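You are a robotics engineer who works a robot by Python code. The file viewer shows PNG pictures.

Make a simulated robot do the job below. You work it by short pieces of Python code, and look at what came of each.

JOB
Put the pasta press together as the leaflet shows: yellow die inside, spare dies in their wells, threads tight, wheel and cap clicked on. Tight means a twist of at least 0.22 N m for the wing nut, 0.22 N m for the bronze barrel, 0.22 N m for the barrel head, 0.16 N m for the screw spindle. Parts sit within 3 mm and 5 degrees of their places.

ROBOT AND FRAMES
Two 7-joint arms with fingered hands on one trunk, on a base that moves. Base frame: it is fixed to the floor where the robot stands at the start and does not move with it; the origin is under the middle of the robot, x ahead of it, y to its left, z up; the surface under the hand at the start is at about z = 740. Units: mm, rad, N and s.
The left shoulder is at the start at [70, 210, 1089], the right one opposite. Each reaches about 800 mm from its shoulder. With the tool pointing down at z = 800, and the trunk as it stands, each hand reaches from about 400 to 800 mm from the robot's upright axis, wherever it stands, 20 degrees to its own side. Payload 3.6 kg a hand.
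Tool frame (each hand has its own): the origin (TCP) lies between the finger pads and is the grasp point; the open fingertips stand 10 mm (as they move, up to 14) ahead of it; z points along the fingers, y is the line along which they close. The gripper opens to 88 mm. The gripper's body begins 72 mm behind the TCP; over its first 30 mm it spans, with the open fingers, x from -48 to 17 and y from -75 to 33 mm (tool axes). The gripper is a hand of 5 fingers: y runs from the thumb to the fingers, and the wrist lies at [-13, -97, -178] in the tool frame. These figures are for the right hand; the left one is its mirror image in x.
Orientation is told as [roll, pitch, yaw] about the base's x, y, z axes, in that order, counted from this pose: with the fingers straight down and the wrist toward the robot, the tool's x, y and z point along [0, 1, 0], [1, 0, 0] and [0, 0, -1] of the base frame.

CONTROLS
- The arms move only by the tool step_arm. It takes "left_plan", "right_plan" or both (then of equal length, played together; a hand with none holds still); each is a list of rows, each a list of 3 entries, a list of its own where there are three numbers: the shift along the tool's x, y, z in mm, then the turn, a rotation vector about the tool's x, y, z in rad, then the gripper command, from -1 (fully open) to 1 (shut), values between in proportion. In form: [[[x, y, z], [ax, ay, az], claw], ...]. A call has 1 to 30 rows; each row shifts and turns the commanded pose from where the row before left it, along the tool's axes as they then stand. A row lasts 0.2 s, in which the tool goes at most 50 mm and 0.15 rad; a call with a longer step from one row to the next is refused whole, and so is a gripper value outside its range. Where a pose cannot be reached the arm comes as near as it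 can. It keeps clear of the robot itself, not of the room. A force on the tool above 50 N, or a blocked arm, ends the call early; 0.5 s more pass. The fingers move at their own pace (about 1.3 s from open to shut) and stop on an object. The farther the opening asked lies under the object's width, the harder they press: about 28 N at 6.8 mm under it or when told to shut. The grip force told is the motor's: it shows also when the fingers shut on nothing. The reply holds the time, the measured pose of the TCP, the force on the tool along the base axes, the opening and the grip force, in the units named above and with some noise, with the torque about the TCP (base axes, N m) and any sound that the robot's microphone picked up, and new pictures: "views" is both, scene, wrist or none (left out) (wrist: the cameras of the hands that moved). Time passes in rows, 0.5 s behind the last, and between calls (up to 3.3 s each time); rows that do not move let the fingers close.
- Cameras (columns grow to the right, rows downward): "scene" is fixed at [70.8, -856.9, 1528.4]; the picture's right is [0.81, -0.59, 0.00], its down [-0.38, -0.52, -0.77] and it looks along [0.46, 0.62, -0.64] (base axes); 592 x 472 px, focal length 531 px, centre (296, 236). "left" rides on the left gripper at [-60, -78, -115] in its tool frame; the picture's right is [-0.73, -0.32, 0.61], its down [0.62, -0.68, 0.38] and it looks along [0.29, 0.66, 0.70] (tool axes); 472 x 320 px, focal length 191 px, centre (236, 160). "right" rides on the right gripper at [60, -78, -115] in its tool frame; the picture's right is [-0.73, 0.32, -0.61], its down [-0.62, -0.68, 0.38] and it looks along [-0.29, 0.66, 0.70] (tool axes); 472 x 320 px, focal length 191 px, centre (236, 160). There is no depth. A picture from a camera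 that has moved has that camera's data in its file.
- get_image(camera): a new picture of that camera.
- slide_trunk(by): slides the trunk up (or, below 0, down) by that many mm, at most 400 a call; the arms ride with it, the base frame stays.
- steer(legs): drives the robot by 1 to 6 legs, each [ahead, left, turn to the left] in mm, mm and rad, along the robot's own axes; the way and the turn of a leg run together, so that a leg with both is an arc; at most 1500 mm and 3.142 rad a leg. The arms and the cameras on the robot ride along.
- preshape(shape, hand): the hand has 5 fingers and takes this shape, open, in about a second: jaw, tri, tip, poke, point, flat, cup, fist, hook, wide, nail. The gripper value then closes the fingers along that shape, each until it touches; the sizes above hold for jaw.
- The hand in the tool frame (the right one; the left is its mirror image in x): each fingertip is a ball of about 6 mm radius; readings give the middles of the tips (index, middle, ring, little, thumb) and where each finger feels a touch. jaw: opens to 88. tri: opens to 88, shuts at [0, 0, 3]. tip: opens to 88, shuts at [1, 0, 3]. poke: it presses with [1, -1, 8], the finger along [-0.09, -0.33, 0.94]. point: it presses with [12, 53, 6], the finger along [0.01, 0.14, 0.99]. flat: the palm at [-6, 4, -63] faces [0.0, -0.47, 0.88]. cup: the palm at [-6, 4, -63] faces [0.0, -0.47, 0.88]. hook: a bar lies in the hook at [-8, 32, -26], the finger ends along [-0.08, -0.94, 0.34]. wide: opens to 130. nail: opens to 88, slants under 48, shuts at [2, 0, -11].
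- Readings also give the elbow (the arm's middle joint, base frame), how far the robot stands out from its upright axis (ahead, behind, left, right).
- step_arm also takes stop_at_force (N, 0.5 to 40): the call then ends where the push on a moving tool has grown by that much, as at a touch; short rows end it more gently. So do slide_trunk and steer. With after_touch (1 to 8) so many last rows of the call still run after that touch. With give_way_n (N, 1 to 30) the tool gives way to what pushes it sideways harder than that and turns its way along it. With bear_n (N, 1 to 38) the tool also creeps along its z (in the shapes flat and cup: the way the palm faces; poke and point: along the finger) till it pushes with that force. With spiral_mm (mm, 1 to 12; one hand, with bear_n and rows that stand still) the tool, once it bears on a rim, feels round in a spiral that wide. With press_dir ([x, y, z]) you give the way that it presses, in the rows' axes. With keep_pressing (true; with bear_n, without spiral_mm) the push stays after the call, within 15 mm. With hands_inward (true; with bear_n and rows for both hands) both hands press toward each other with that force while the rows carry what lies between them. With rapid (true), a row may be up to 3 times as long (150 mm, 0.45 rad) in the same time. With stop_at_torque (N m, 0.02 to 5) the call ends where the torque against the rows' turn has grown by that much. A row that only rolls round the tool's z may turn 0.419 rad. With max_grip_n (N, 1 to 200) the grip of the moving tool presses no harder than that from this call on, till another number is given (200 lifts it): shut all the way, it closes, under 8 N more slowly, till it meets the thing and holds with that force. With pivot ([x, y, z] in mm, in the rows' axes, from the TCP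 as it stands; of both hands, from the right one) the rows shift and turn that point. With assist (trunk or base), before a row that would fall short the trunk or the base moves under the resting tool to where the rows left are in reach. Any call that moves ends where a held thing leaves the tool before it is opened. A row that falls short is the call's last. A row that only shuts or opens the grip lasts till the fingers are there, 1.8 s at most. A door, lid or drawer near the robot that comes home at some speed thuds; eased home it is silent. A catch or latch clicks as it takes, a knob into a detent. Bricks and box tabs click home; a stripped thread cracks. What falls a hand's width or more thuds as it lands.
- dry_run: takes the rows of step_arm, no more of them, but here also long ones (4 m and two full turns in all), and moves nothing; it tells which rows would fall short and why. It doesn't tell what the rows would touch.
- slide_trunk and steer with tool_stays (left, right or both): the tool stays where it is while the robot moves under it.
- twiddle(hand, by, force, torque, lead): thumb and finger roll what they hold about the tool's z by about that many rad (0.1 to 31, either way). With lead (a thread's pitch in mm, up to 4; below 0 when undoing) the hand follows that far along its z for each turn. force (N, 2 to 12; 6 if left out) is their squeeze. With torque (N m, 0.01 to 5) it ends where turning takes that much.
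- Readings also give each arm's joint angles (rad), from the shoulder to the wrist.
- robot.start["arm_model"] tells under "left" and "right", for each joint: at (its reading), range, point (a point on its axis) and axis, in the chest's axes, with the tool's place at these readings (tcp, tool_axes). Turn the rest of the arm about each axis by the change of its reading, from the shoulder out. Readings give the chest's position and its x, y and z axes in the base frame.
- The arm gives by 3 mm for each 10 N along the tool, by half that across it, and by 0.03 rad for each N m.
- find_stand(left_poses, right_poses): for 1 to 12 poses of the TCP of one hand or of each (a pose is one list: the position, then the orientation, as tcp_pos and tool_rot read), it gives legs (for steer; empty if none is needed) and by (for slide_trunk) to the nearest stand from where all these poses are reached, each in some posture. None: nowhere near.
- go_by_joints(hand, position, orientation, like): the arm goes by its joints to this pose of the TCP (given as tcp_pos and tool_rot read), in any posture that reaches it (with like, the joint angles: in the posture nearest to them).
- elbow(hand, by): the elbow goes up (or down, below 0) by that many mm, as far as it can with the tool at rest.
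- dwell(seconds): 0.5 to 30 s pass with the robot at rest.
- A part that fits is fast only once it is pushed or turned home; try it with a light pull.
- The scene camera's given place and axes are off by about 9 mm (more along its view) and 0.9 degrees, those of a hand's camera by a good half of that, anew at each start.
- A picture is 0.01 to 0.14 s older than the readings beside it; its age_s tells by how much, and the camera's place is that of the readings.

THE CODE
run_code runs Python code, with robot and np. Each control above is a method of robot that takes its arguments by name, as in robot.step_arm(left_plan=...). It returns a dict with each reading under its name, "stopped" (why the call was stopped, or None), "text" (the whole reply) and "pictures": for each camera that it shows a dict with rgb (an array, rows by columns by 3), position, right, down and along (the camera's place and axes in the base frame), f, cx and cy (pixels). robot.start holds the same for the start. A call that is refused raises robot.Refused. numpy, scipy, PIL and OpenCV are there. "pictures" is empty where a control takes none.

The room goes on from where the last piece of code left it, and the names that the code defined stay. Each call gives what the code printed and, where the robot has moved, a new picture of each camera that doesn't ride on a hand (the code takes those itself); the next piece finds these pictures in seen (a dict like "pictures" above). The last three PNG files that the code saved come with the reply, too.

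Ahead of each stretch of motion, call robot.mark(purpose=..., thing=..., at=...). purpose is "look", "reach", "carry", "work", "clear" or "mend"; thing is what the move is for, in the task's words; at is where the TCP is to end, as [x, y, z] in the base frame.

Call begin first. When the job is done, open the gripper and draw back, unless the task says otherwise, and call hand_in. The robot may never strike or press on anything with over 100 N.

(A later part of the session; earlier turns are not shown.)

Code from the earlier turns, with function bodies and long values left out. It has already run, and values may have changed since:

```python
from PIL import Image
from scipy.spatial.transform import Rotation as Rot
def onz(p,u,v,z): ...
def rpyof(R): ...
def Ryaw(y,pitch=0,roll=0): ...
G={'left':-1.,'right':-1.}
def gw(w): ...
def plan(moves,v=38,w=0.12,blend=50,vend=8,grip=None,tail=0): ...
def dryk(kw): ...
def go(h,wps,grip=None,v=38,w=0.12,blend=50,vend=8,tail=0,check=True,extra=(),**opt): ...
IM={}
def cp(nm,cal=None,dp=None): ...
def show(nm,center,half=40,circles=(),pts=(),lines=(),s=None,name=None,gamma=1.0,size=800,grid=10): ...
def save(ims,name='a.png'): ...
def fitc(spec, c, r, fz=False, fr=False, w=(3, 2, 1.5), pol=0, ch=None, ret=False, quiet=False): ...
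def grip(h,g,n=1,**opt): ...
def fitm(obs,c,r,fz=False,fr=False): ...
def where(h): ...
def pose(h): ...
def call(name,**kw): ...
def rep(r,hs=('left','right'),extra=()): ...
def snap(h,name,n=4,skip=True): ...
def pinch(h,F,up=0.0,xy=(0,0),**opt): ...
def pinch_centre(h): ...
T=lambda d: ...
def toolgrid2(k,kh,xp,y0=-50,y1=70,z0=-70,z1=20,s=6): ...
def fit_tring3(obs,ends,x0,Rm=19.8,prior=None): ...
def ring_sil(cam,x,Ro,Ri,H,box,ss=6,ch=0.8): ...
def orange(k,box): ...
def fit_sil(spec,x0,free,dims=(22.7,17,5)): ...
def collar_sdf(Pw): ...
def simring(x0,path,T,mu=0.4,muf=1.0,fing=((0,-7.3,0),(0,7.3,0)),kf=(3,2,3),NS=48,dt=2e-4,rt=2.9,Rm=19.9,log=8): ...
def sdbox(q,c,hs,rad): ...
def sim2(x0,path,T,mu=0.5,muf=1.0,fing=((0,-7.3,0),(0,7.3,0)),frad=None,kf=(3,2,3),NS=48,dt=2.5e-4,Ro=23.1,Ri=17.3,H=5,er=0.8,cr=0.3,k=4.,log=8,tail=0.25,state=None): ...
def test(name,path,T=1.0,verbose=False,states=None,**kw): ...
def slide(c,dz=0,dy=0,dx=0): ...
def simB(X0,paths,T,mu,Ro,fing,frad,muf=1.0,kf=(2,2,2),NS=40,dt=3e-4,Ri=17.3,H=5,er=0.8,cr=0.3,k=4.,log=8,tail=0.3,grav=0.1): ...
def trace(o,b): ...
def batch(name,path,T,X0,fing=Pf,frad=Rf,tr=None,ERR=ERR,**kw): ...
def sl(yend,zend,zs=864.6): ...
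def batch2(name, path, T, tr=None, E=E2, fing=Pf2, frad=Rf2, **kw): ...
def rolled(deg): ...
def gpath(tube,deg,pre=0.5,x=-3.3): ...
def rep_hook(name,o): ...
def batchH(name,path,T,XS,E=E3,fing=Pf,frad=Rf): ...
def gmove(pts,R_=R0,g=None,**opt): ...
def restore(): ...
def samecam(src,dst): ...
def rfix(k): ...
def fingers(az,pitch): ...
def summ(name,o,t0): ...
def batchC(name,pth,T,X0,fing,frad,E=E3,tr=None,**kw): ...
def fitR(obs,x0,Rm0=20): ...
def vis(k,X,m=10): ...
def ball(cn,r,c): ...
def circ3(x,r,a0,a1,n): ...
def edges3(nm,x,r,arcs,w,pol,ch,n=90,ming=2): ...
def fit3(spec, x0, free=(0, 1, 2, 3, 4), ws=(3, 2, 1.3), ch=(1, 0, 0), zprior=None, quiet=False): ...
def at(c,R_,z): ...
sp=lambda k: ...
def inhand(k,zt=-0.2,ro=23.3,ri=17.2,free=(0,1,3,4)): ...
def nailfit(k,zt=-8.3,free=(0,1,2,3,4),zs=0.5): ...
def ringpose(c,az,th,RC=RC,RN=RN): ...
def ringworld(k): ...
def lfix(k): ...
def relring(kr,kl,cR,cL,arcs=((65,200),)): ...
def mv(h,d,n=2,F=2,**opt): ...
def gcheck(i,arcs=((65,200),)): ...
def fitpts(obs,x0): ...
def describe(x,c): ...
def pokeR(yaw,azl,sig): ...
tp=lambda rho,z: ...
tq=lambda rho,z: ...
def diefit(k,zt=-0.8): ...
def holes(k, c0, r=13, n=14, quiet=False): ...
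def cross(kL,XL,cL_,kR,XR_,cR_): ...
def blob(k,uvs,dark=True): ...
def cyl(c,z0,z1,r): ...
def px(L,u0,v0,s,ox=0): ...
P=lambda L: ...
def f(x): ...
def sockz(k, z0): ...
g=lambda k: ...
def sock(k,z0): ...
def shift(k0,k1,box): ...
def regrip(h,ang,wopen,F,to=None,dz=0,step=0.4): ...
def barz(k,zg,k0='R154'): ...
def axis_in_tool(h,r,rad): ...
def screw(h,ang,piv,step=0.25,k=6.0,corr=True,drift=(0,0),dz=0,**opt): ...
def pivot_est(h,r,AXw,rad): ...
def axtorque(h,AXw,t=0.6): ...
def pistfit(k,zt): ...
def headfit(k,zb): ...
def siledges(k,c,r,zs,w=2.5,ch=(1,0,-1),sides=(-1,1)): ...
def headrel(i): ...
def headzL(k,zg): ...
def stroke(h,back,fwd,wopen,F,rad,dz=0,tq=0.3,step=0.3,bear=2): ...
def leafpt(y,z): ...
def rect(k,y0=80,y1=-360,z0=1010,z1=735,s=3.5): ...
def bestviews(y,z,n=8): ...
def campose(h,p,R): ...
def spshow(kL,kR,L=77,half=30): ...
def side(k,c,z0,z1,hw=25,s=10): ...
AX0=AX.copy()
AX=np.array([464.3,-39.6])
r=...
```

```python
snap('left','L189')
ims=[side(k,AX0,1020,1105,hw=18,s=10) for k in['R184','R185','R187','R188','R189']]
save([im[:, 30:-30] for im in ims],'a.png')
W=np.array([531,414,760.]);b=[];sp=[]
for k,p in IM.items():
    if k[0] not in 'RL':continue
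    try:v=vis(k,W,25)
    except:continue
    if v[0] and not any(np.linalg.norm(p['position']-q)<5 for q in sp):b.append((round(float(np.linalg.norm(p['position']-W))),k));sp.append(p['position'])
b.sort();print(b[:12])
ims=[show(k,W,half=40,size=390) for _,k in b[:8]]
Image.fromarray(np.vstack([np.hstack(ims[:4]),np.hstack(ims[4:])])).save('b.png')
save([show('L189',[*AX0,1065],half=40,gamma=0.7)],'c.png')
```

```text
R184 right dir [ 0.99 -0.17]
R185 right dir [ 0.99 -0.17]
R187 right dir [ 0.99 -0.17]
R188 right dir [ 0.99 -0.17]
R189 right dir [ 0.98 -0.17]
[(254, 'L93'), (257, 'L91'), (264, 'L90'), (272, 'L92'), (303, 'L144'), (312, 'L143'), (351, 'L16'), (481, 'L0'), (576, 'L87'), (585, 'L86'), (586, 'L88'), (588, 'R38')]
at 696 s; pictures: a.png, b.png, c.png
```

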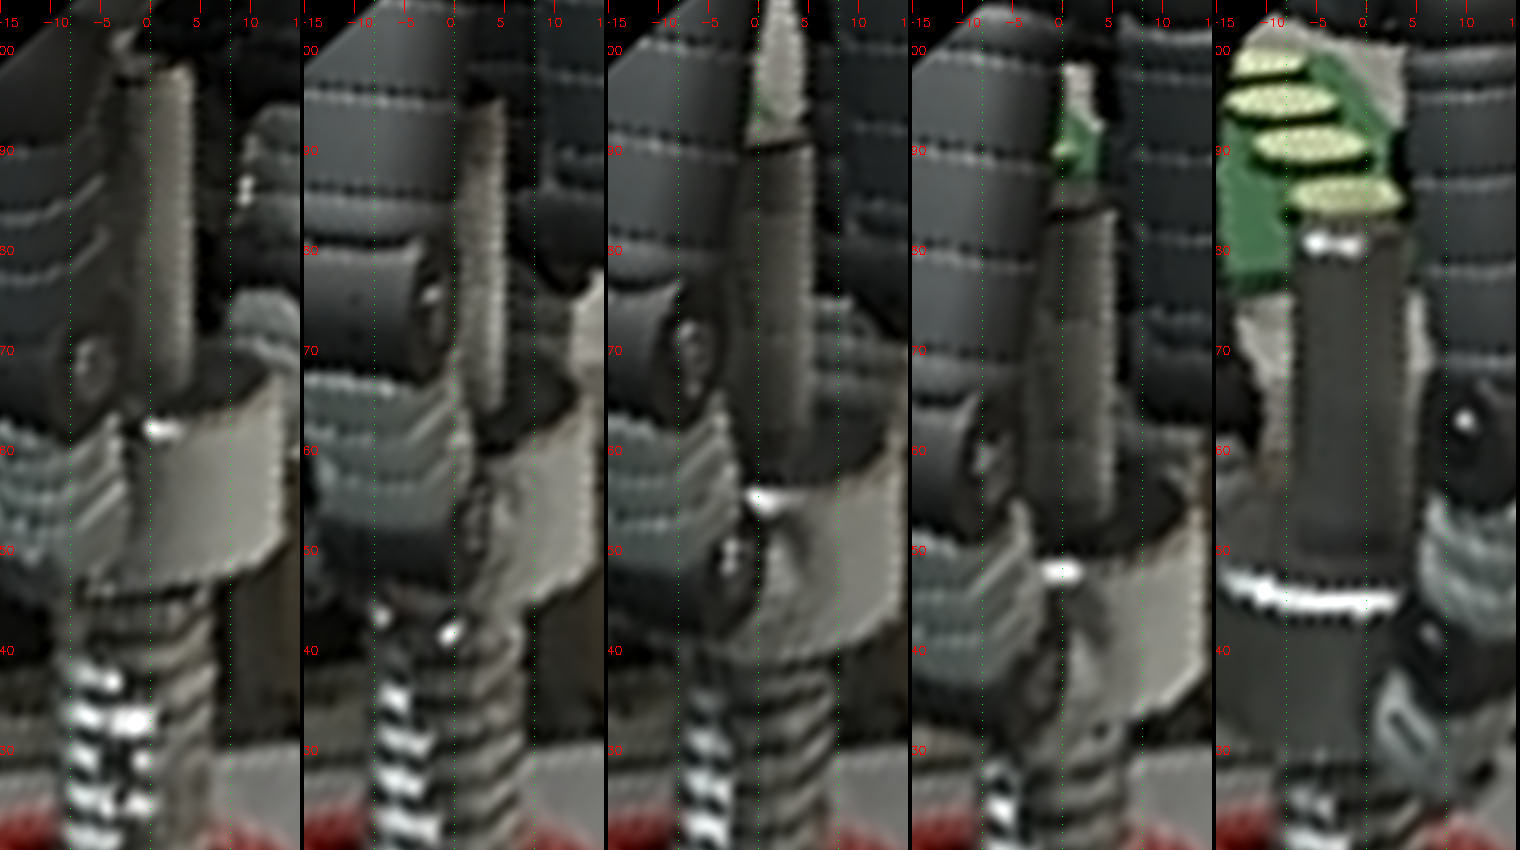

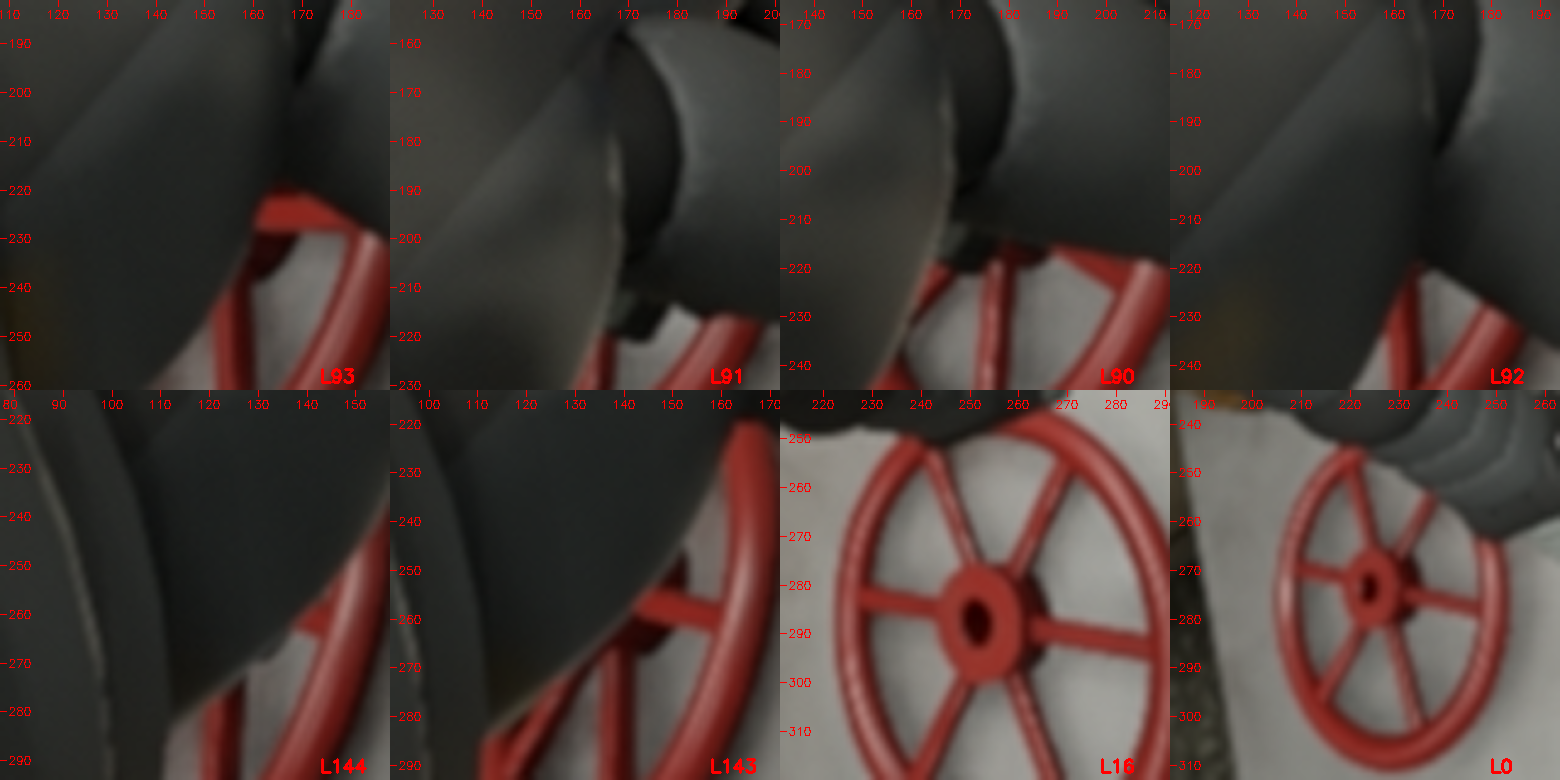

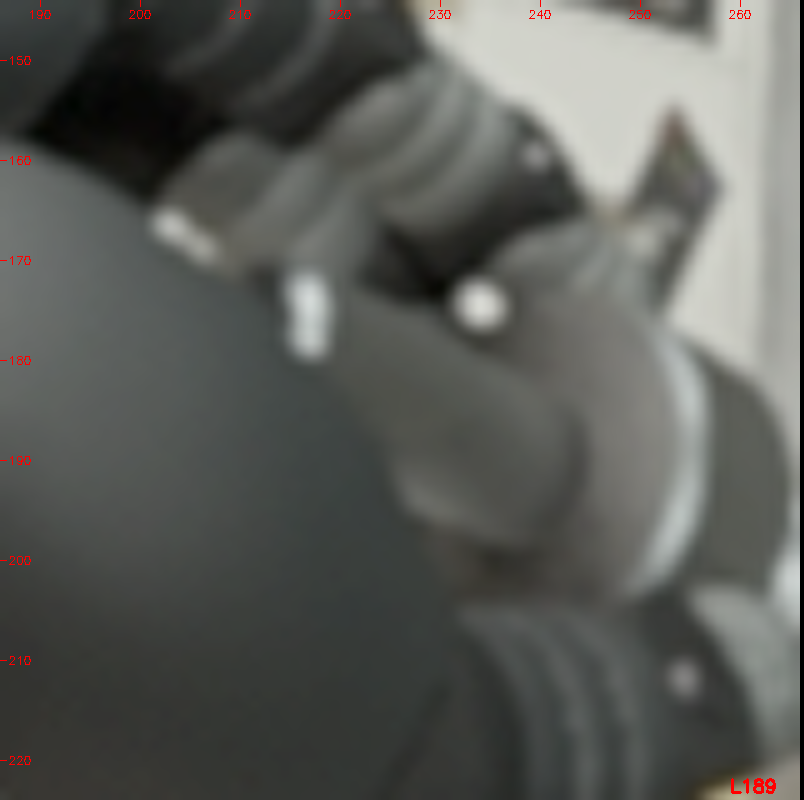

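```python
print(T({'L16':(251.5,287.5),'L0':(223.7,273.5),'R179':(221.3,64.2)}))
for uv in[(228,282.5),(243,253),(270,256),(287,293),(263,319),(244,318)]:
    X=onz(cp('L16'),*uv,750);print(X,np.arctan2(X[1]-414,X[0]-531))
save([show('L16',[531,414,755],half=50,circles=cyl([531,414],740,760,19)+[([531,414,750],70)],size=780),show('R179',[531,414,755],half=20,circles=cyl([531,414],740,760,19)+[([531,414,750],70)],size=780)])
```

```text
(array([526.52, 413.29, 762.69]), [array([ 1.1, -0.7]), array([0.2, 1.8]), array([1.2, 0.6])])
[585.13 414.25 750.  ] 0.004538363533737294
[555.19 367.49 750.  ] -1.0912427317853866
[502.35 370.27 750.  ] -2.150768872137293
[477.16 415.97 750.  ] 3.105033013576324
[516.48 451.83 750.  ] 1.937171726773412
[549.74 456.53 750.  ] 1.1558366395367192
at 696 s; pictures: a.png
```

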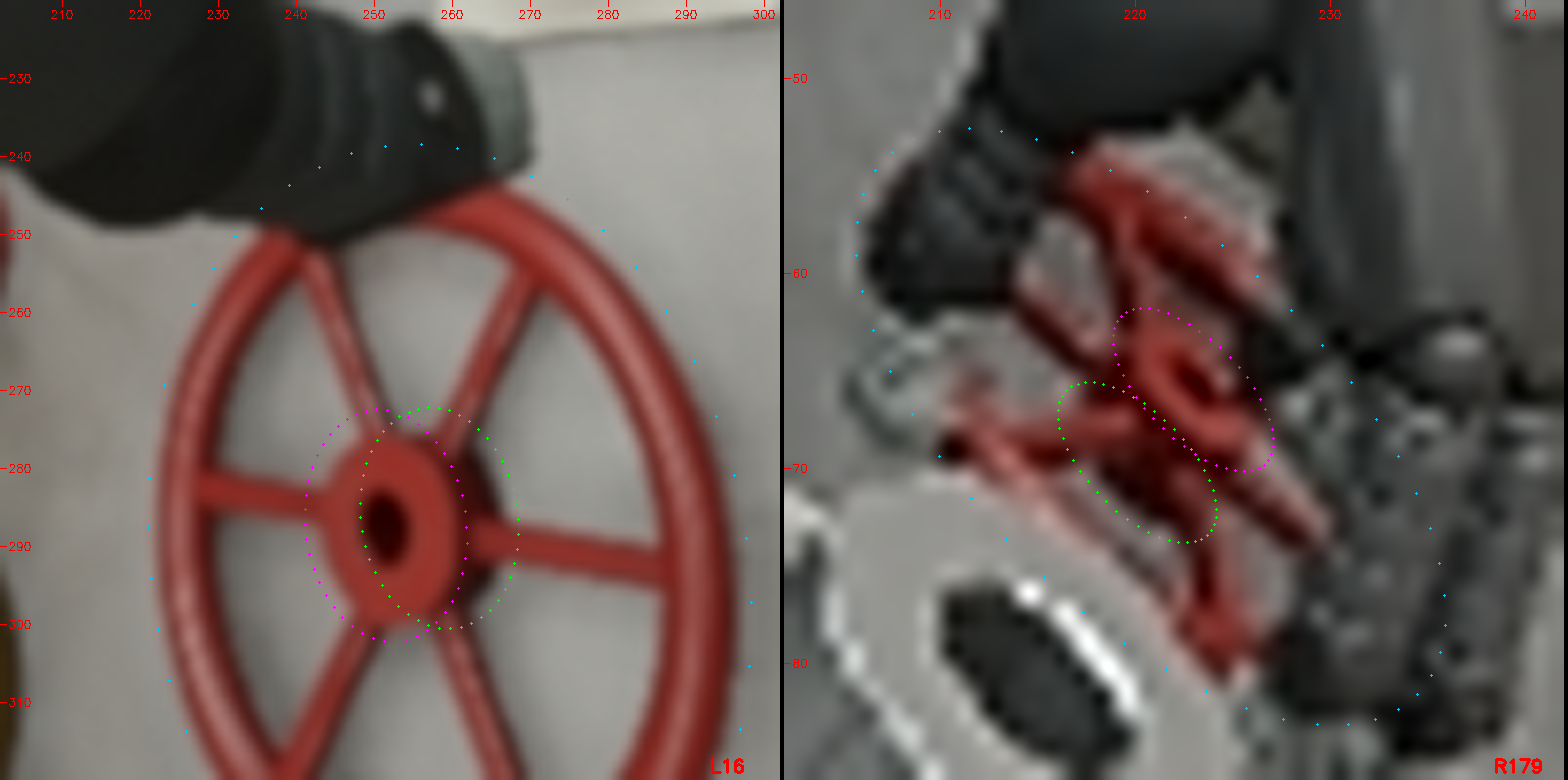

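```python
AX=AX0.copy()
robot.mark(purpose="clear",thing="screw spindle",at=[475,-20,1105])
grip('left',gw(50))
p,R=pose('left')
wps=[([470,-35,1108],Ryaw(-0.97)),([505,150,1085],Ryaw(-0.3)),([528,413,835],Ryaw(0.5))]
kw=plan({'left':wps},40,0.12,[16,90],8);print(dryk(kw));N=len(kw['left_plan']);print(N)
pp,RR=pose('left')
for row in kw['left_plan'][:8]:
    pp=pp+RR@np.array(row[0]);RR=RR@Rot.from_rotvec(row[1]).as_matrix();print(pp,rpyof(RR))
```

```text
rows 1 t 698.0 stopped: None
  left [464.5, -39.1, 1043.6] [0.002, -0.003, -0.973] F [-0.4, -1.3, 0.1] T [0.02, -0.04, 0.02] w 50.3 gf 0.0
   left_mean force : [0.28, 0.0, -0.08]
   left joints allow a turn about the tool's z of : [1.571, -2.618]
(True, 'every row is in reach\nleft fingertips at the last pose, as now bent (base frame): [[559.0, 421.0, 833.0], [552.0, 433.0, 832.0], [513.0, 428.0, 882.0], [507.0, 436.0, 888.0], [500.0, 397.0, 833.0]]')
20
[ 465.78  -38.04 1055.55] [ 0.   -0.   -0.97]
[ 467.39  -36.88 1075.61] [ 0.   -0.   -0.97]
[ 470.25  -31.97 1102.94] [ 0.   -0.   -0.96]
[ 476.28   -1.82 1103.88] [ 0.    0.   -0.85]
[ 482.3    30.02 1099.92] [ 0.    0.   -0.73]
[ 488.33   61.87 1095.96] [ 0.    0.   -0.62]
[ 494.19   94.08 1090.09] [ 0.   0.  -0.5]
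[ 499.67  127.14 1079.69] [ 0.    0.   -0.39]
at 698 s; pictures: scene
```

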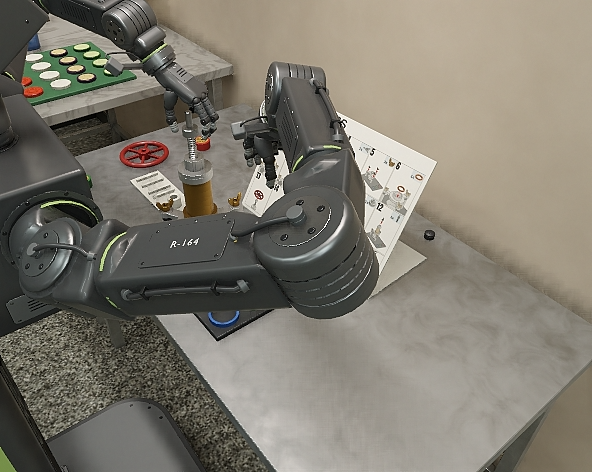

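```python
robot.mark(purpose="reach",thing="red wheel",at=[529,413.5,753])
wps=[([470,-35,1116],Ryaw(-0.97)),([505,150,1090],Ryaw(-0.3)),([528,413,830],Ryaw(0.5))]
r=go('left',wps,v=40,blend=[18,90])
r=call('preshape',shape='tip',hand='left');G['left']=-1;rep(r,['left'],('fingertips',))
snap('left','L190');snap('right','R190');where('left')
save([show('L190',[531,414,755],half=80,circles=cyl([529,414],740,760,15.5)+[([529,414,754],65)],size=780),show('R190',[529,414,755],half=20,circles=cyl([529,414],740,760,15.5)+[([529,414,754],65)],size=780)])
save([side('R190',AX,965,1095,s=7)],'b.png')
```

```text
rows 20 t 703.4 stopped: None
  left [528.2, 412.2, 831.9] [0.001, 0.004, 0.499] F [0.2, -0.8, 0.9] T [0.0, 0.0, 0.03] w 50.3 gf 0.1
   left joints allow a turn about the tool's z of : [1.745, -1.047]
t 704.3 stopped: None
  left [528.2, 412.5, 831.5] [0.001, 0.004, 0.499] F [-0.1, -0.1, 0.5] T [-0.04, -0.03, -0.01] w 81.1 gf 0.0
   left_fingertips : [[-0.1, 48.0, 1.2], [8.0, -3.1, -36.1], [21.4, -5.0, -45.6], [30.8, -7.0, -51.4], [-0.4, -49.2, 1.6]]
  > left [528.08 413.05 830.58] [  0.01   2.68 498.94]
R190 right dir [ 0.99 -0.17]
at 705 s; pictures: scene, a.png, b.png
```

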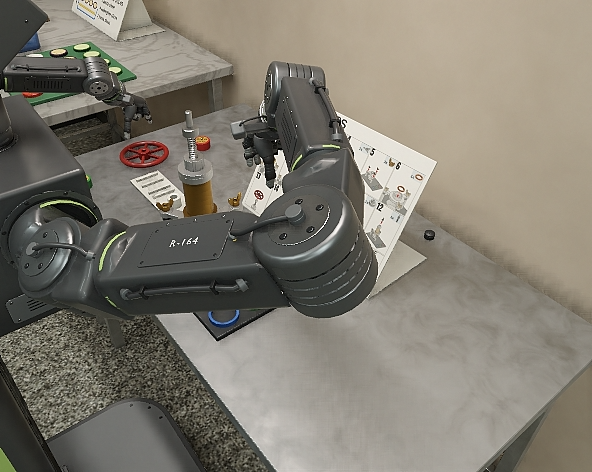

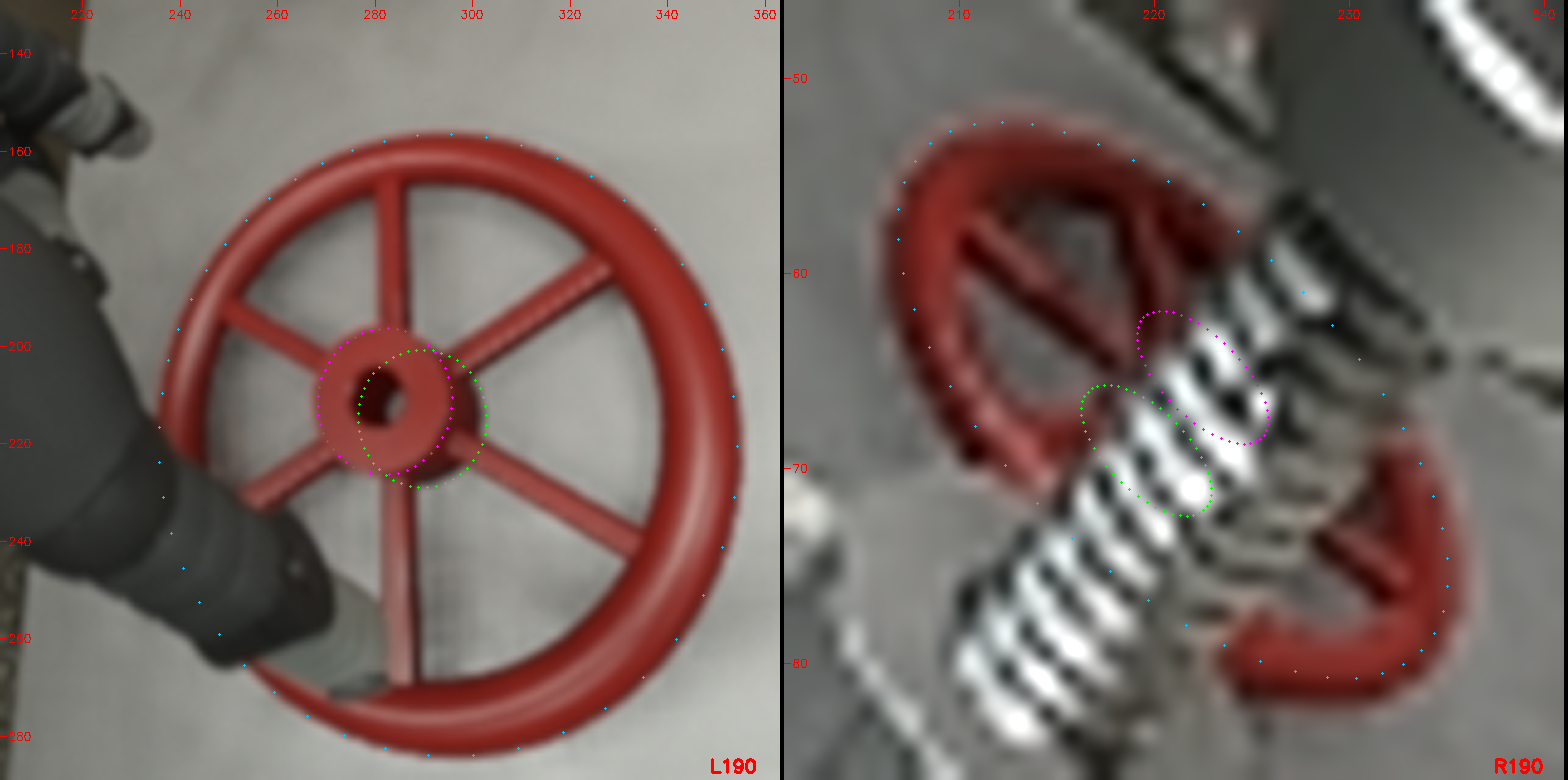

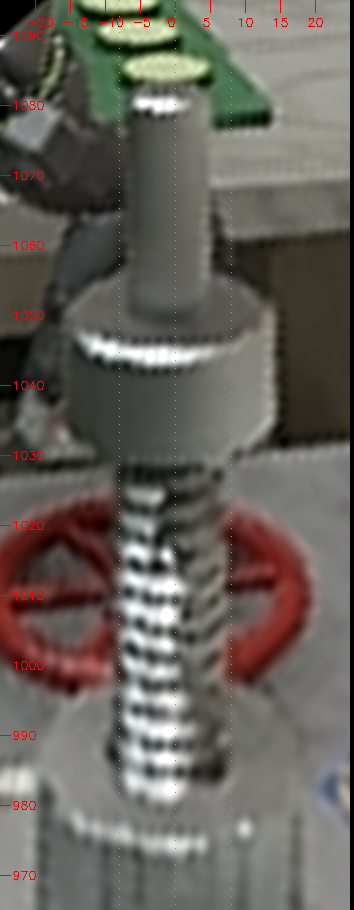

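```python
save([show('L190',(285,213),half=24,size=780,gamma=0.7,grid=5),show('L16',(255,288),half=20,size=780,gamma=0.7,grid=5)])
```

```text
at 705 s; pictures: a.png
```

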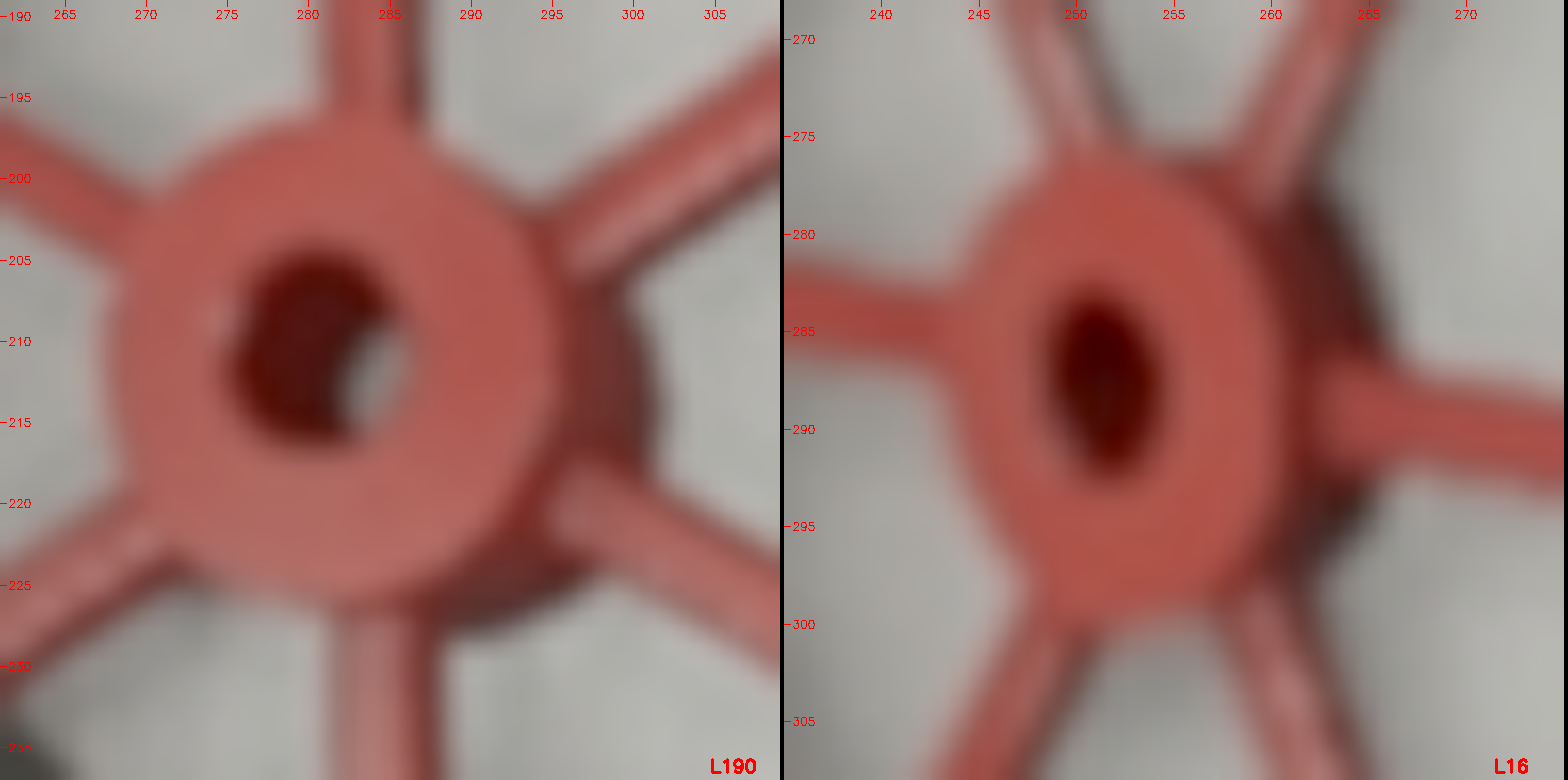

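```python
top={'L190':[(267.4,212),(268.4,218),(275,224.3),(279,225.8),(284,226),(289,223.6),(293,219),(295.4,213),(295.2,207),(291,199.8),(278,196.5),(273.5,198.8)]}
hole={'L190':[(275,211),(277,205.6),(280.5,204.2),(284.2,206),(286.2,210.5),(284.7,214.8),(280.5,216.6),(276.7,215.1)]}
bot={'L190':[(299.6,207.5),(301.5,212),(301.6,216.5),(297,224.2),(293,227),(289,228.3)]}
for z in(758,760,762):
    a=fitm(top,[529,414,z],15.5,fz=True);b=fitm(hole,[529,414,z],6,fz=True)
c=fitm(bot,[529,414,739.8],15.4,fz=True,fr=True)
# spokes (centre-line points)
sp=[[(283.9,193),(283.6,170)],[(300,201.2),(325,184)],[(303,223.2),(330,240.3)],[(285,232),(285.7,262)],[(266,224.8),(256,231.3)],[(265,200.6),(252,193)]]
for z in(750,754,757):
    A=[];B=[];an=[]
    for s in sp:
        P=[onz(cp('L190'),*q,z)[:2] for q in s];d=P[1]-P[0];d/=np.linalg.norm(d);n=np.array([-d[1],d[0]]);A.append(n);B.append(n@P[0]);an.append(np.arctan2(d[1],d[0]))
    print(z,np.linalg.lstsq(np.array(A),np.array(B),rcond=None)[0],(np.array(an)+.5)%(np.pi/3)-.5)
print('spoke width',np.linalg.norm(onz(cp('L190'),281.3,232,754)-onz(cp('L190'),288.6,232,754)),np.linalg.norm(onz(cp('L190'),280.9,193,754)-onz(cp('L190'),287.3,193,754)))
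```

```text
circle [529.87 415.4  758.    15.92] [-0.1 -0.5  0.3  0.2 -0.1 -0.   0.1 -0.2 -0.2  0.1  0.1  0.1]
circle [530.02 415.85 758.     6.49] [ 0.1 -0.1 -0.1  0.2 -0.  -0.2  0.1  0. ]
circle [529.43 414.47 760.    15.76] [-0.1 -0.5  0.3  0.2 -0.1 -0.   0.1 -0.2 -0.2  0.1  0.1  0.1]
circle [529.57 414.92 760.     6.42] [ 0.1 -0.1 -0.1  0.2 -0.  -0.2  0.1  0. ]
circle [528.98 413.54 762.    15.59] [-0.1 -0.5  0.3  0.2 -0.1 -0.   0.1 -0.2 -0.2  0.1  0.1  0.1]
circle [529.12 413.98 762.     6.35] [ 0.1 -0.1 -0.1  0.2 -0.  -0.2  0.1  0. ]
circle [529.87 415.34 739.8   15.4 ] [ 0.3 -0.2 -0.3  0.3  0.2 -0.3]
750 [529.77 414.81] [-0.03 -0.01 -0.06 -0.02 -0.03 -0.02]
754 [528.91 413.04] [-0.03 -0.01 -0.06 -0.02 -0.03 -0.02]
757 [528.27 411.71] [-0.03 -0.01 -0.06 -0.02 -0.03 -0.02]
spoke width 7.959441049842883 7.629113054312315
at 705 s; pictures: none, as the robot has not moved
```

```python
WH=np.array([529.6,414.8])
r=go('left',[([*WH,775],Ryaw(0.5)),([*WH,756.5],Ryaw(0.5))],grip=gw(50),v=18,blend=[8],vend=4,extra=('fingertips',))
snap('left','L191');p,R=where('left')
save([show('L191',[*WH,755],half=50,circles=cyl(WH,740,760,15.7)+[([*WH,760],6.4)],pts=[p],size=780,gamma=0.7)])
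```

```text
rows 6 t 708.7 stopped: None
  left [530.2, 413.7, 756.8] [0.002, -0.004, 0.498] F [0.1, -0.2, 0.1] T [-0.01, -0.02, -0.01] w 48.8 gf 0.0
   left_fingertips : [[0.2, 30.3, 2.4], [7.0, -2.8, -39.2], [21.0, -6.3, -46.9], [30.2, -6.5, -52.1], [0.1, -30.8, 1.3]]
   left joints allow a turn about the tool's z of : [0.175, -1.92]
  > left [530.02 414.71 756.88] [  1.54  -2.15 499.28]
at 709 s; pictures: scene, a.png
```

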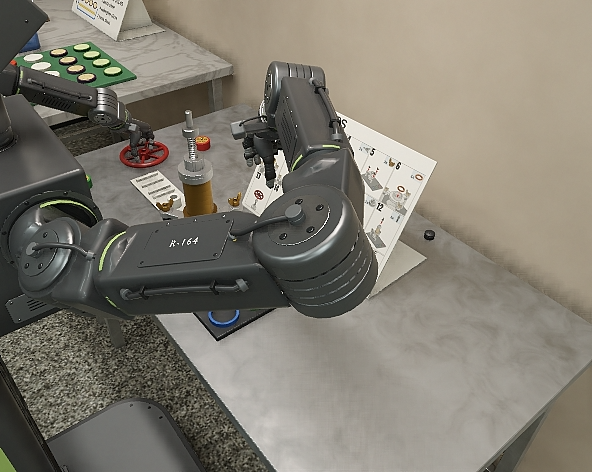

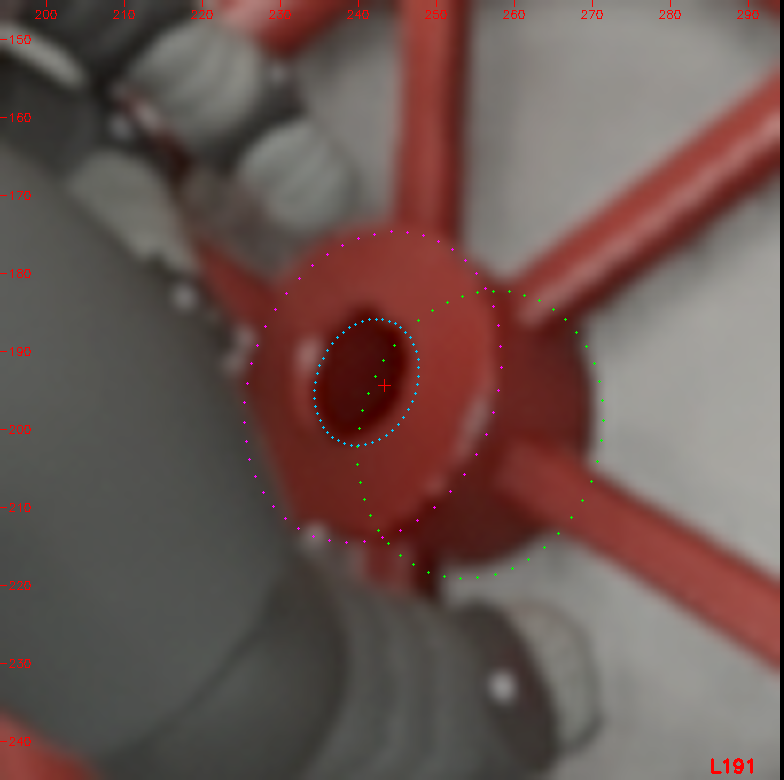

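```python
x=fitc({'L191':((0,360),)},[*WH,760],6.4,fz=True,ch=(1,0,0),pol=1,w=(2.5,1.5))
p,R=pose('left');print(R.T@(x[:3]-p))
r=pinch('left',20)
snap('left','L192');p,R=where('left')
x=fitc({'L192':((0,360),)},x[:3],6.4,fz=True,ch=(1,0,0),pol=1,w=(2.5,1.5));print(R.T@(x[:3]-p))
save([show('L192',[*WH,755],half=50,circles=cyl(x,740,760,15.7)+[(x[:3],6.4)],pts=[p],size=780,gamma=0.7)])
```

```text
circle [530.37 415.49 760.     6.05] n 56 med 0.13
[ 0.53  0.69 -3.11]
rows 1 t 710.4 stopped: None
  left [530.4, 413.7, 756.4] [0.002, -0.002, 0.498] F [0.4, 1.1, -0.5] T [0.0, 0.02, -0.01] w 26.0 gf 9.1
   left_mean force : [0.32, -0.01, -0.01]
   left_fingertips : [[0.0, 17.8, 3.1], [7.0, -3.3, -42.2], [20.7, -5.3, -48.5], [30.2, -5.7, -53.7], [-1.6, -19.4, 2.4]]
   left_touch : [[0.9, 14.5, 3.0], None, None, None, [-0.2, -16.6, 2.2]]
   left joints allow a turn about the tool's z of : [0.175, -1.92]
  > left [530.21 414.68 756.86] [  2.01  -2.34 499.09]
circle [529.26 416.63 760.     6.42] n 60 med 0.11
[ 2.18  0.11 -3.13]
at 710 s; pictures: scene, a.png
```

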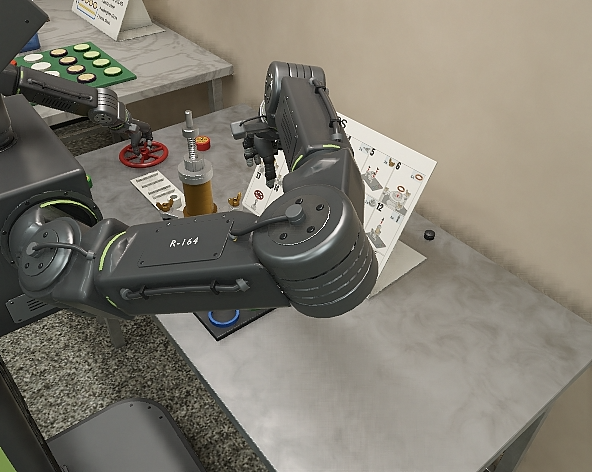

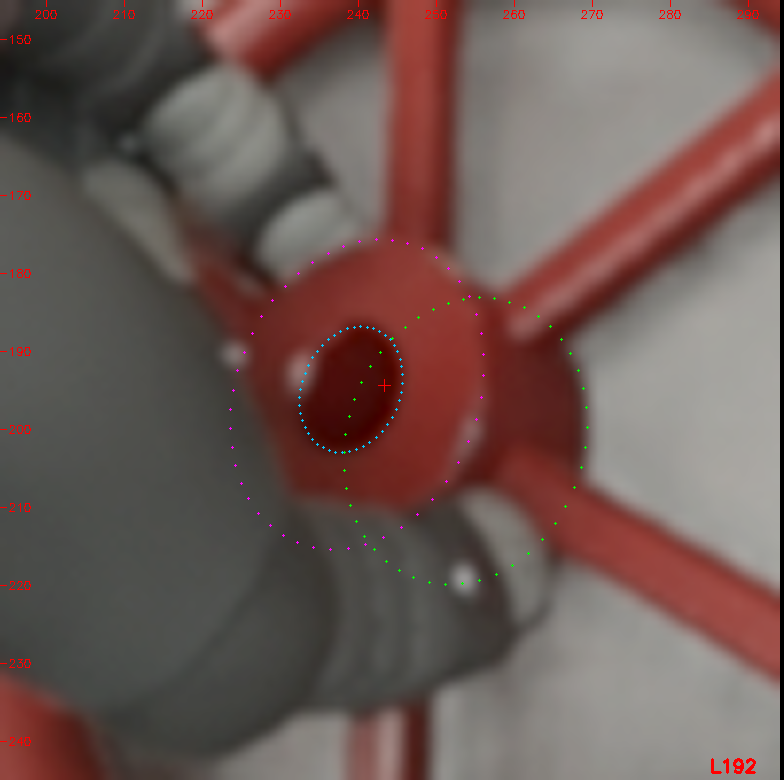

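```python
r=call('dwell',seconds=0.5);rep(r,['left'],('fingertips',))
snap('left','L193');p,R=where('left')
x=fitc({'L193':((0,360),)},x[:3],6.4,fz=True,ch=(1,0,0),pol=1,w=(2.5,1.5));print(R.T@(x[:3]-p))
tp=[p+R@np.array(t) for t in (r['left_fingertips'][0],r['left_fingertips'][4])]
save([show('L193',[*WH,755],half=50,circles=cyl(x,740,760,15.7)+[(tp[0],6),(tp[1],6)],pts=[p],size=780,gamma=0.7),show('L193',[*WH,755],half=120,circles=[([*x[:2],750],65)],size=780,gamma=0.7)])
```

```text
t 710.9 stopped: None
  left [530.1, 413.8, 756.7] [0.002, -0.004, 0.5] F [0.9, -0.7, 0.3] T [-0.01, -0.02, 0.0] w 25.4 gf 9.0
   left_mean force : [0.32, -0.3, 0.45]
   left_fingertips : [[-0.4, 19.8, 3.5], [7.1, -3.3, -46.4], [20.6, -6.7, -52.2], [31.0, -5.9, -56.5], [-1.6, -19.4, 2.4]]
   left_touch : [[0.6, 15.0, 3.4], None, None, None, [0.4, -15.7, 2.5]]
  > left [530.22 414.71 756.97] [  2.26  -2.91 499.46]
circle [529.37 416.3  760.     6.33] n 60 med 0.23
[ 1.81  0.02 -3.03]
at 711 s; pictures: scene, a.png
```

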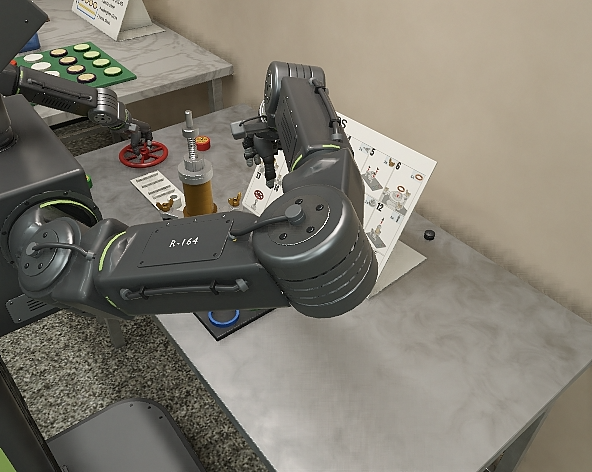

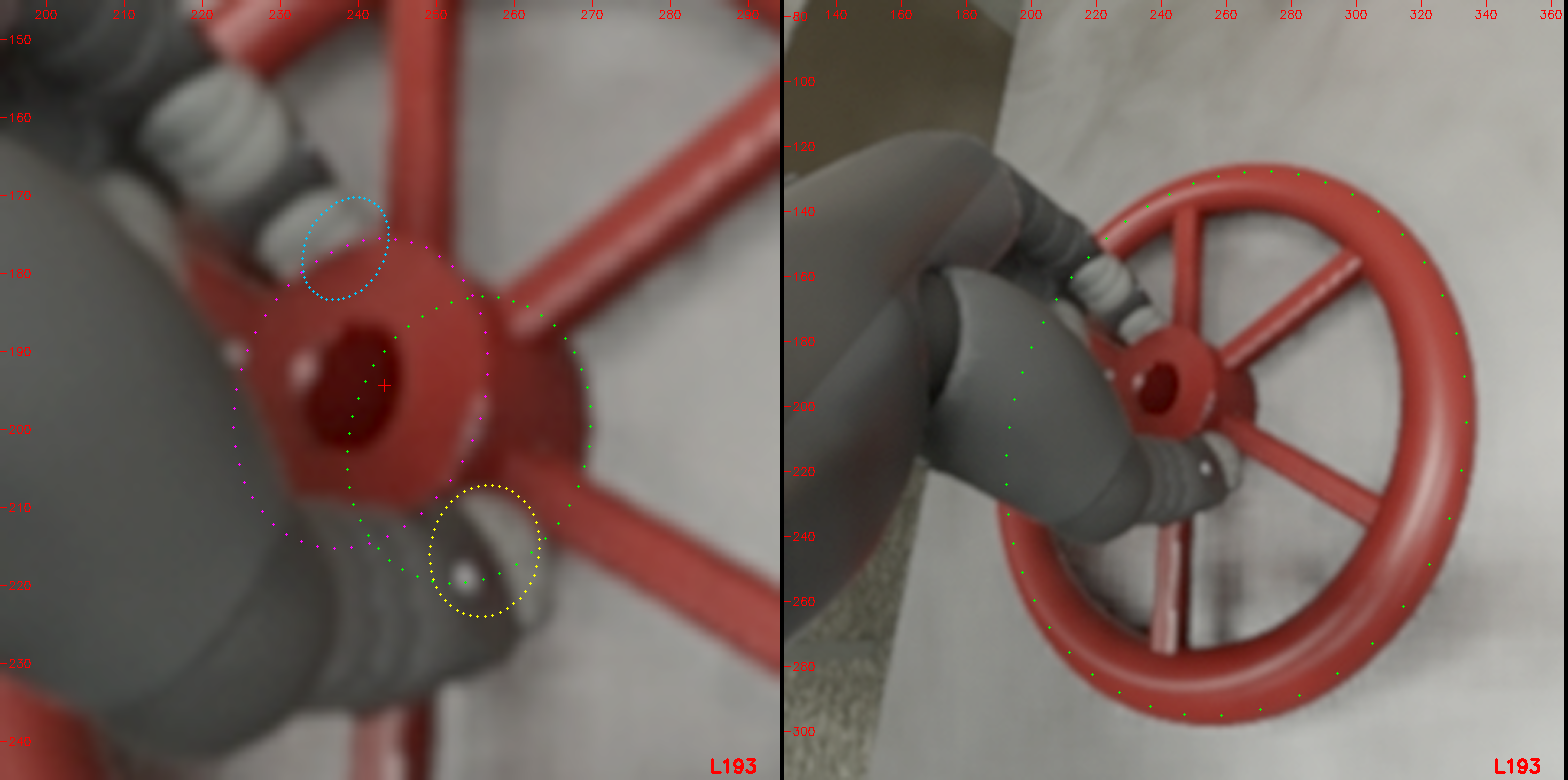

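```python
robot.mark(purpose="carry",thing="red wheel",at=[464.9,-40.0,1067])
r=mv('left',[[0,0,3],[0,0,5],[0,0,7],[0,0,5]],F=0)
r=call('dwell',seconds=0.5);rep(r,['left'],('fingertips',))
snap('left','L194');p,R=where('left')
save([show('L193',(262,212),half=100,size=780,gamma=0.7),show('L194',(262,212),half=100,size=780,gamma=0.7)])
d=np.abs(IM['L193']['rgb'].astype(float)-IM['L194']['rgb'])[110:310,160:360]
red=lambda k:(IM[k]['rgb'].astype(float)@np.array([1,-1,0])>25)[110:310,160:360]
Image.fromarray((np.stack([red('L193'),red('L194'),red('L194')],-1)*255).astype(np.uint8)).resize((800,800),0).save('b.png')
```

```text
rows 4 t 712.3 stopped: None
  left [529.4, 416.7, 776.9] [0.002, -0.002, 0.5] F [-0.5, 0.7, -2.8] T [0.02, 0.01, 0.02] w 24.1 gf 19.4
   left_touch : [[0.8, 15.4, 3.2], None, None, None, [0.6, -17.2, 2.0]]
   left joints allow a turn about the tool's z of : [0.349, -1.745]
t 712.8 stopped: None
  left [529.4, 416.6, 776.7] [0.002, -0.002, 0.498] F [0.6, 0.0, -2.0] T [0.0, -0.05, 0.0] w 22.8 gf 20.1
   left_mean force : [0.0, 0.25, -2.03]
   left_fingertips : [[-1.3, 18.1, 3.8], [6.7, -2.1, -49.3], [21.2, -3.7, -54.7], [30.6, -4.1, -58.9], [0.6, -20.0, 2.4]]
   left_touch : [[-1.2, 15.0, 4.2], None, None, None, [1.0, -17.4, 1.8]]
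  > left [529.8  415.51 776.84] [  2.15  -2.78 499.41]
at 713 s; pictures: scene, a.png, b.png
```

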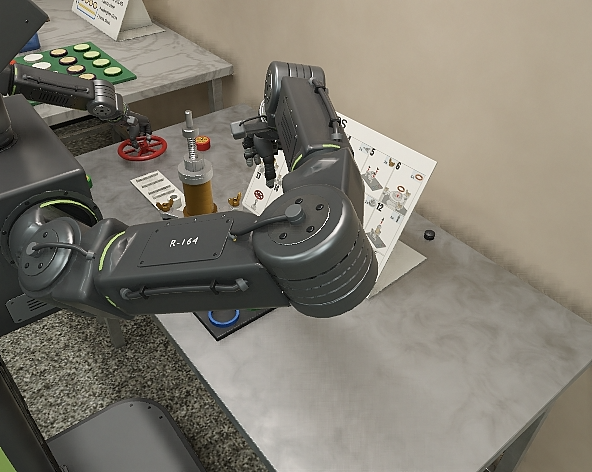

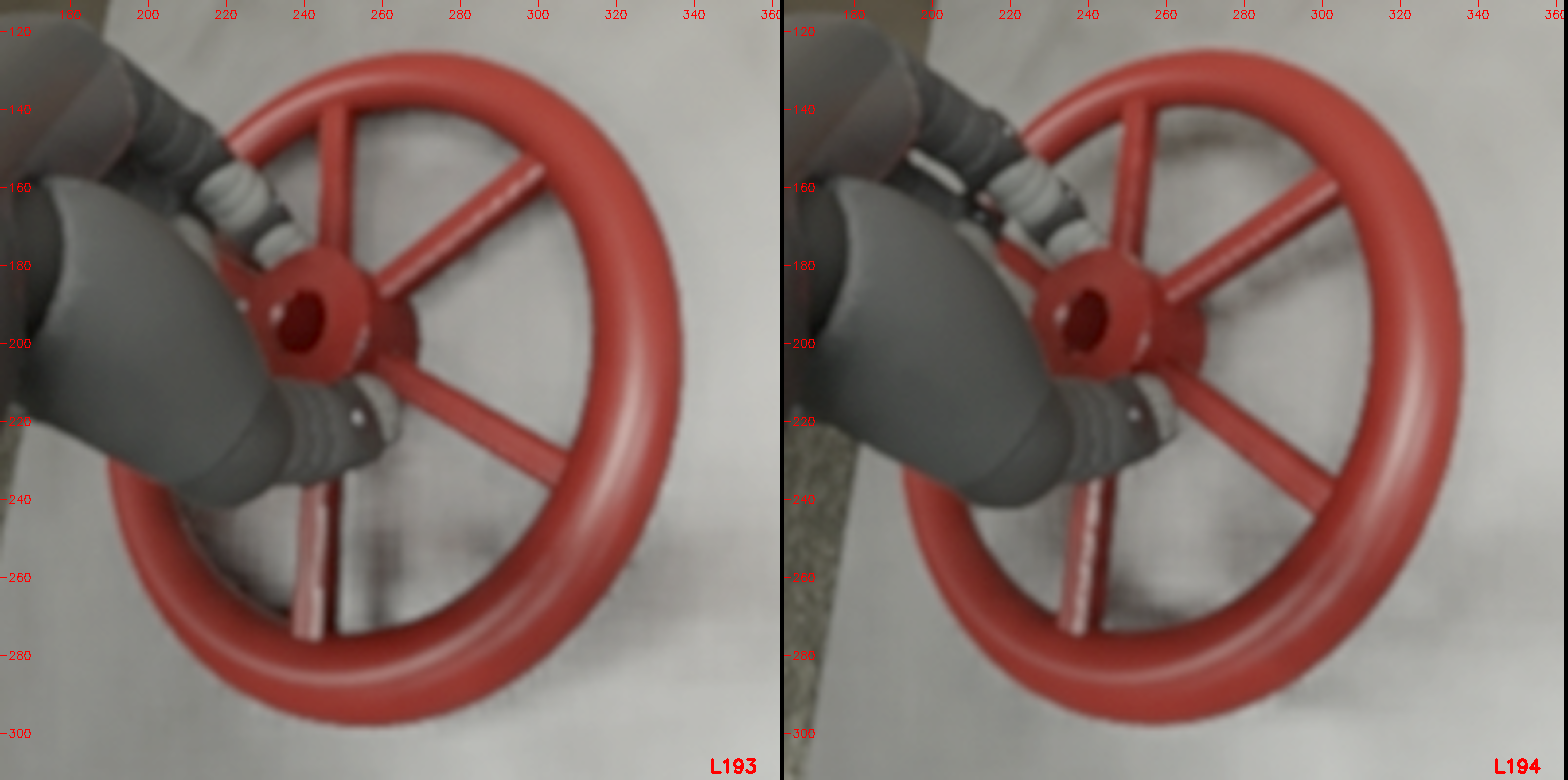

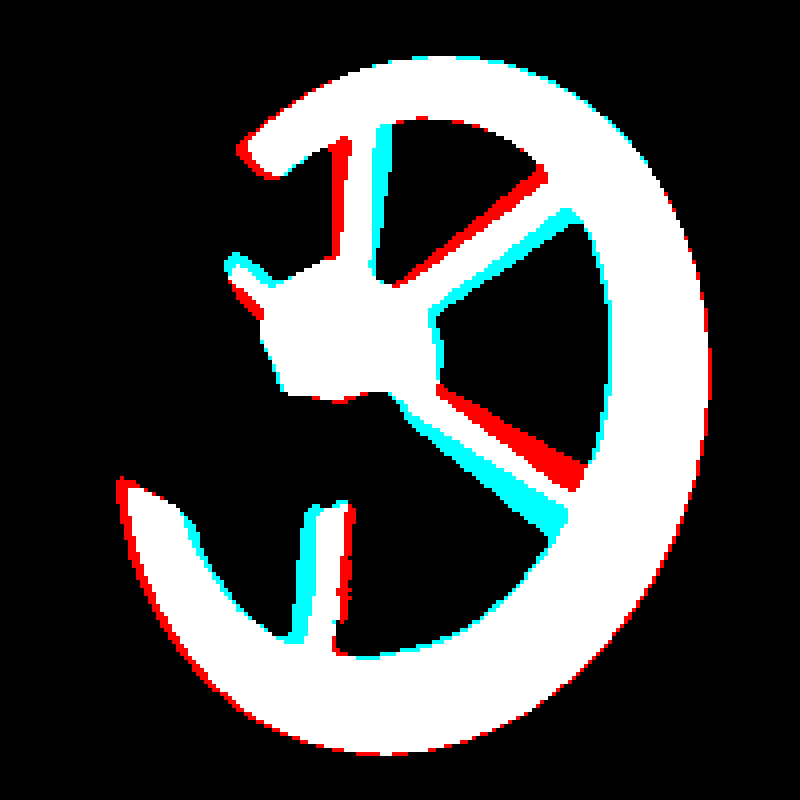

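```python
def whfit(k,x0=None,quiet=False):
    p,R=IM[k]['tcp'];c=p+R@np.array([1,0,-2.3] if x0 is None else x0)
    x=fitc({k:((0,360),)},c,6.4,fz=True,ch=(1,0,0),pol=1,w=(2.5,1.5),quiet=True);t=R.T@(x[:3]-p);print(k,'hole in tool',t,'r',x[3]);return t
t=whfit('L194')
R1=Ryaw(-0.55);tgt=np.r_[464.3,-39.6,1109]-R1@np.r_[t[:2],0]
wps=[([522,350,900],Ryaw(0.35)),([482,90,1128],Ryaw(-0.35)),(tgt+[0,2,16],R1),(tgt,R1)]
kw=plan({'left':wps},36,0.12,[60,60,10],5);print(dryk(kw))
pp,RR=pose('left')
for row in kw['left_plan']:
    pp=pp+RR@np.array(row[0]);RR=RR@Rot.from_rotvec(row[1]).as_matrix();print(pp.round(),end=' ')
r=go('left',wps,v=36,blend=[60,60,10],vend=5,extra=('fingertips',))
snap('left','L195');snap('right','R195');p,R=where('left');t=whfit('L195')
save([side('R195',AX,1020,1140,hw=70,s=6),show('L195',[*AX,1070],half=50,circles=[([*AX,1081.5],6)]+cyl(AX,1035.5,1050.5,14.5)+[([*AX,987.5],19)],size=720,gamma=0.7)])
```

```text
L194 hole in tool [ 2.03  0.57 -2.3 ] r 6.101589985109571
(True, 'every row is in reach\nleft fingertips at the last pose, as now bent (base frame): [[477.0, -53.0, 1104.0], [465.0, -35.0, 1157.0], [470.0, -22.0, 1163.0], [476.0, -14.0, 1167.0], [446.0, -31.0, 1106.0]]')
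[529. 410. 788.] [528. 400. 806.] [526. 386. 832.] [524. 369. 863.] [522. 349. 892.] [518. 326. 919.] [514. 300. 943.] [510. 274. 967.] [506. 247. 990.] [ 502.  221. 1013.] [ 498.  195. 1036.] [ 494.  168. 1060.] [ 490.  142. 1083.] [ 486.  114. 1104.] [ 481.   82. 1119.] [ 476.   48. 1126.] [ 471.   16. 1126.] [ 467.  -10. 1126.] [ 464.  -30. 1125.] [ 463.  -40. 1117.] [ 463.  -41. 1109.] rows 21 t 718.0 stopped: None
  left [463.8, -42.0, 1108.9] [-0.001, 0.0, -0.55] F [0.9, -0.2, -2.4] T [-0.02, -0.03, -0.01] w 22.9 gf 19.6
   left_fingertips : [[-1.3, 18.1, 3.8], [6.7, -2.1, -49.3], [21.2, -3.7, -54.7], [30.6, -4.1, -58.9], [-1.5, -19.0, 3.0]]
   left_touch : [[-1.3, 16.4, 2.9], None, None, None, [-1.8, -15.6, 1.8]]
   left joints allow a turn about the tool's z of : [1.745, -1.571]
  > left [ 463.05  -41.57 1108.57] [  -1.16    0.56 -548.96]
L195 hole in tool [ 2.53  0.78 -2.3 ] r 6.161100785375273
R195 right dir [ 0.99 -0.17]
at 718 s; pictures: scene, a.png
```

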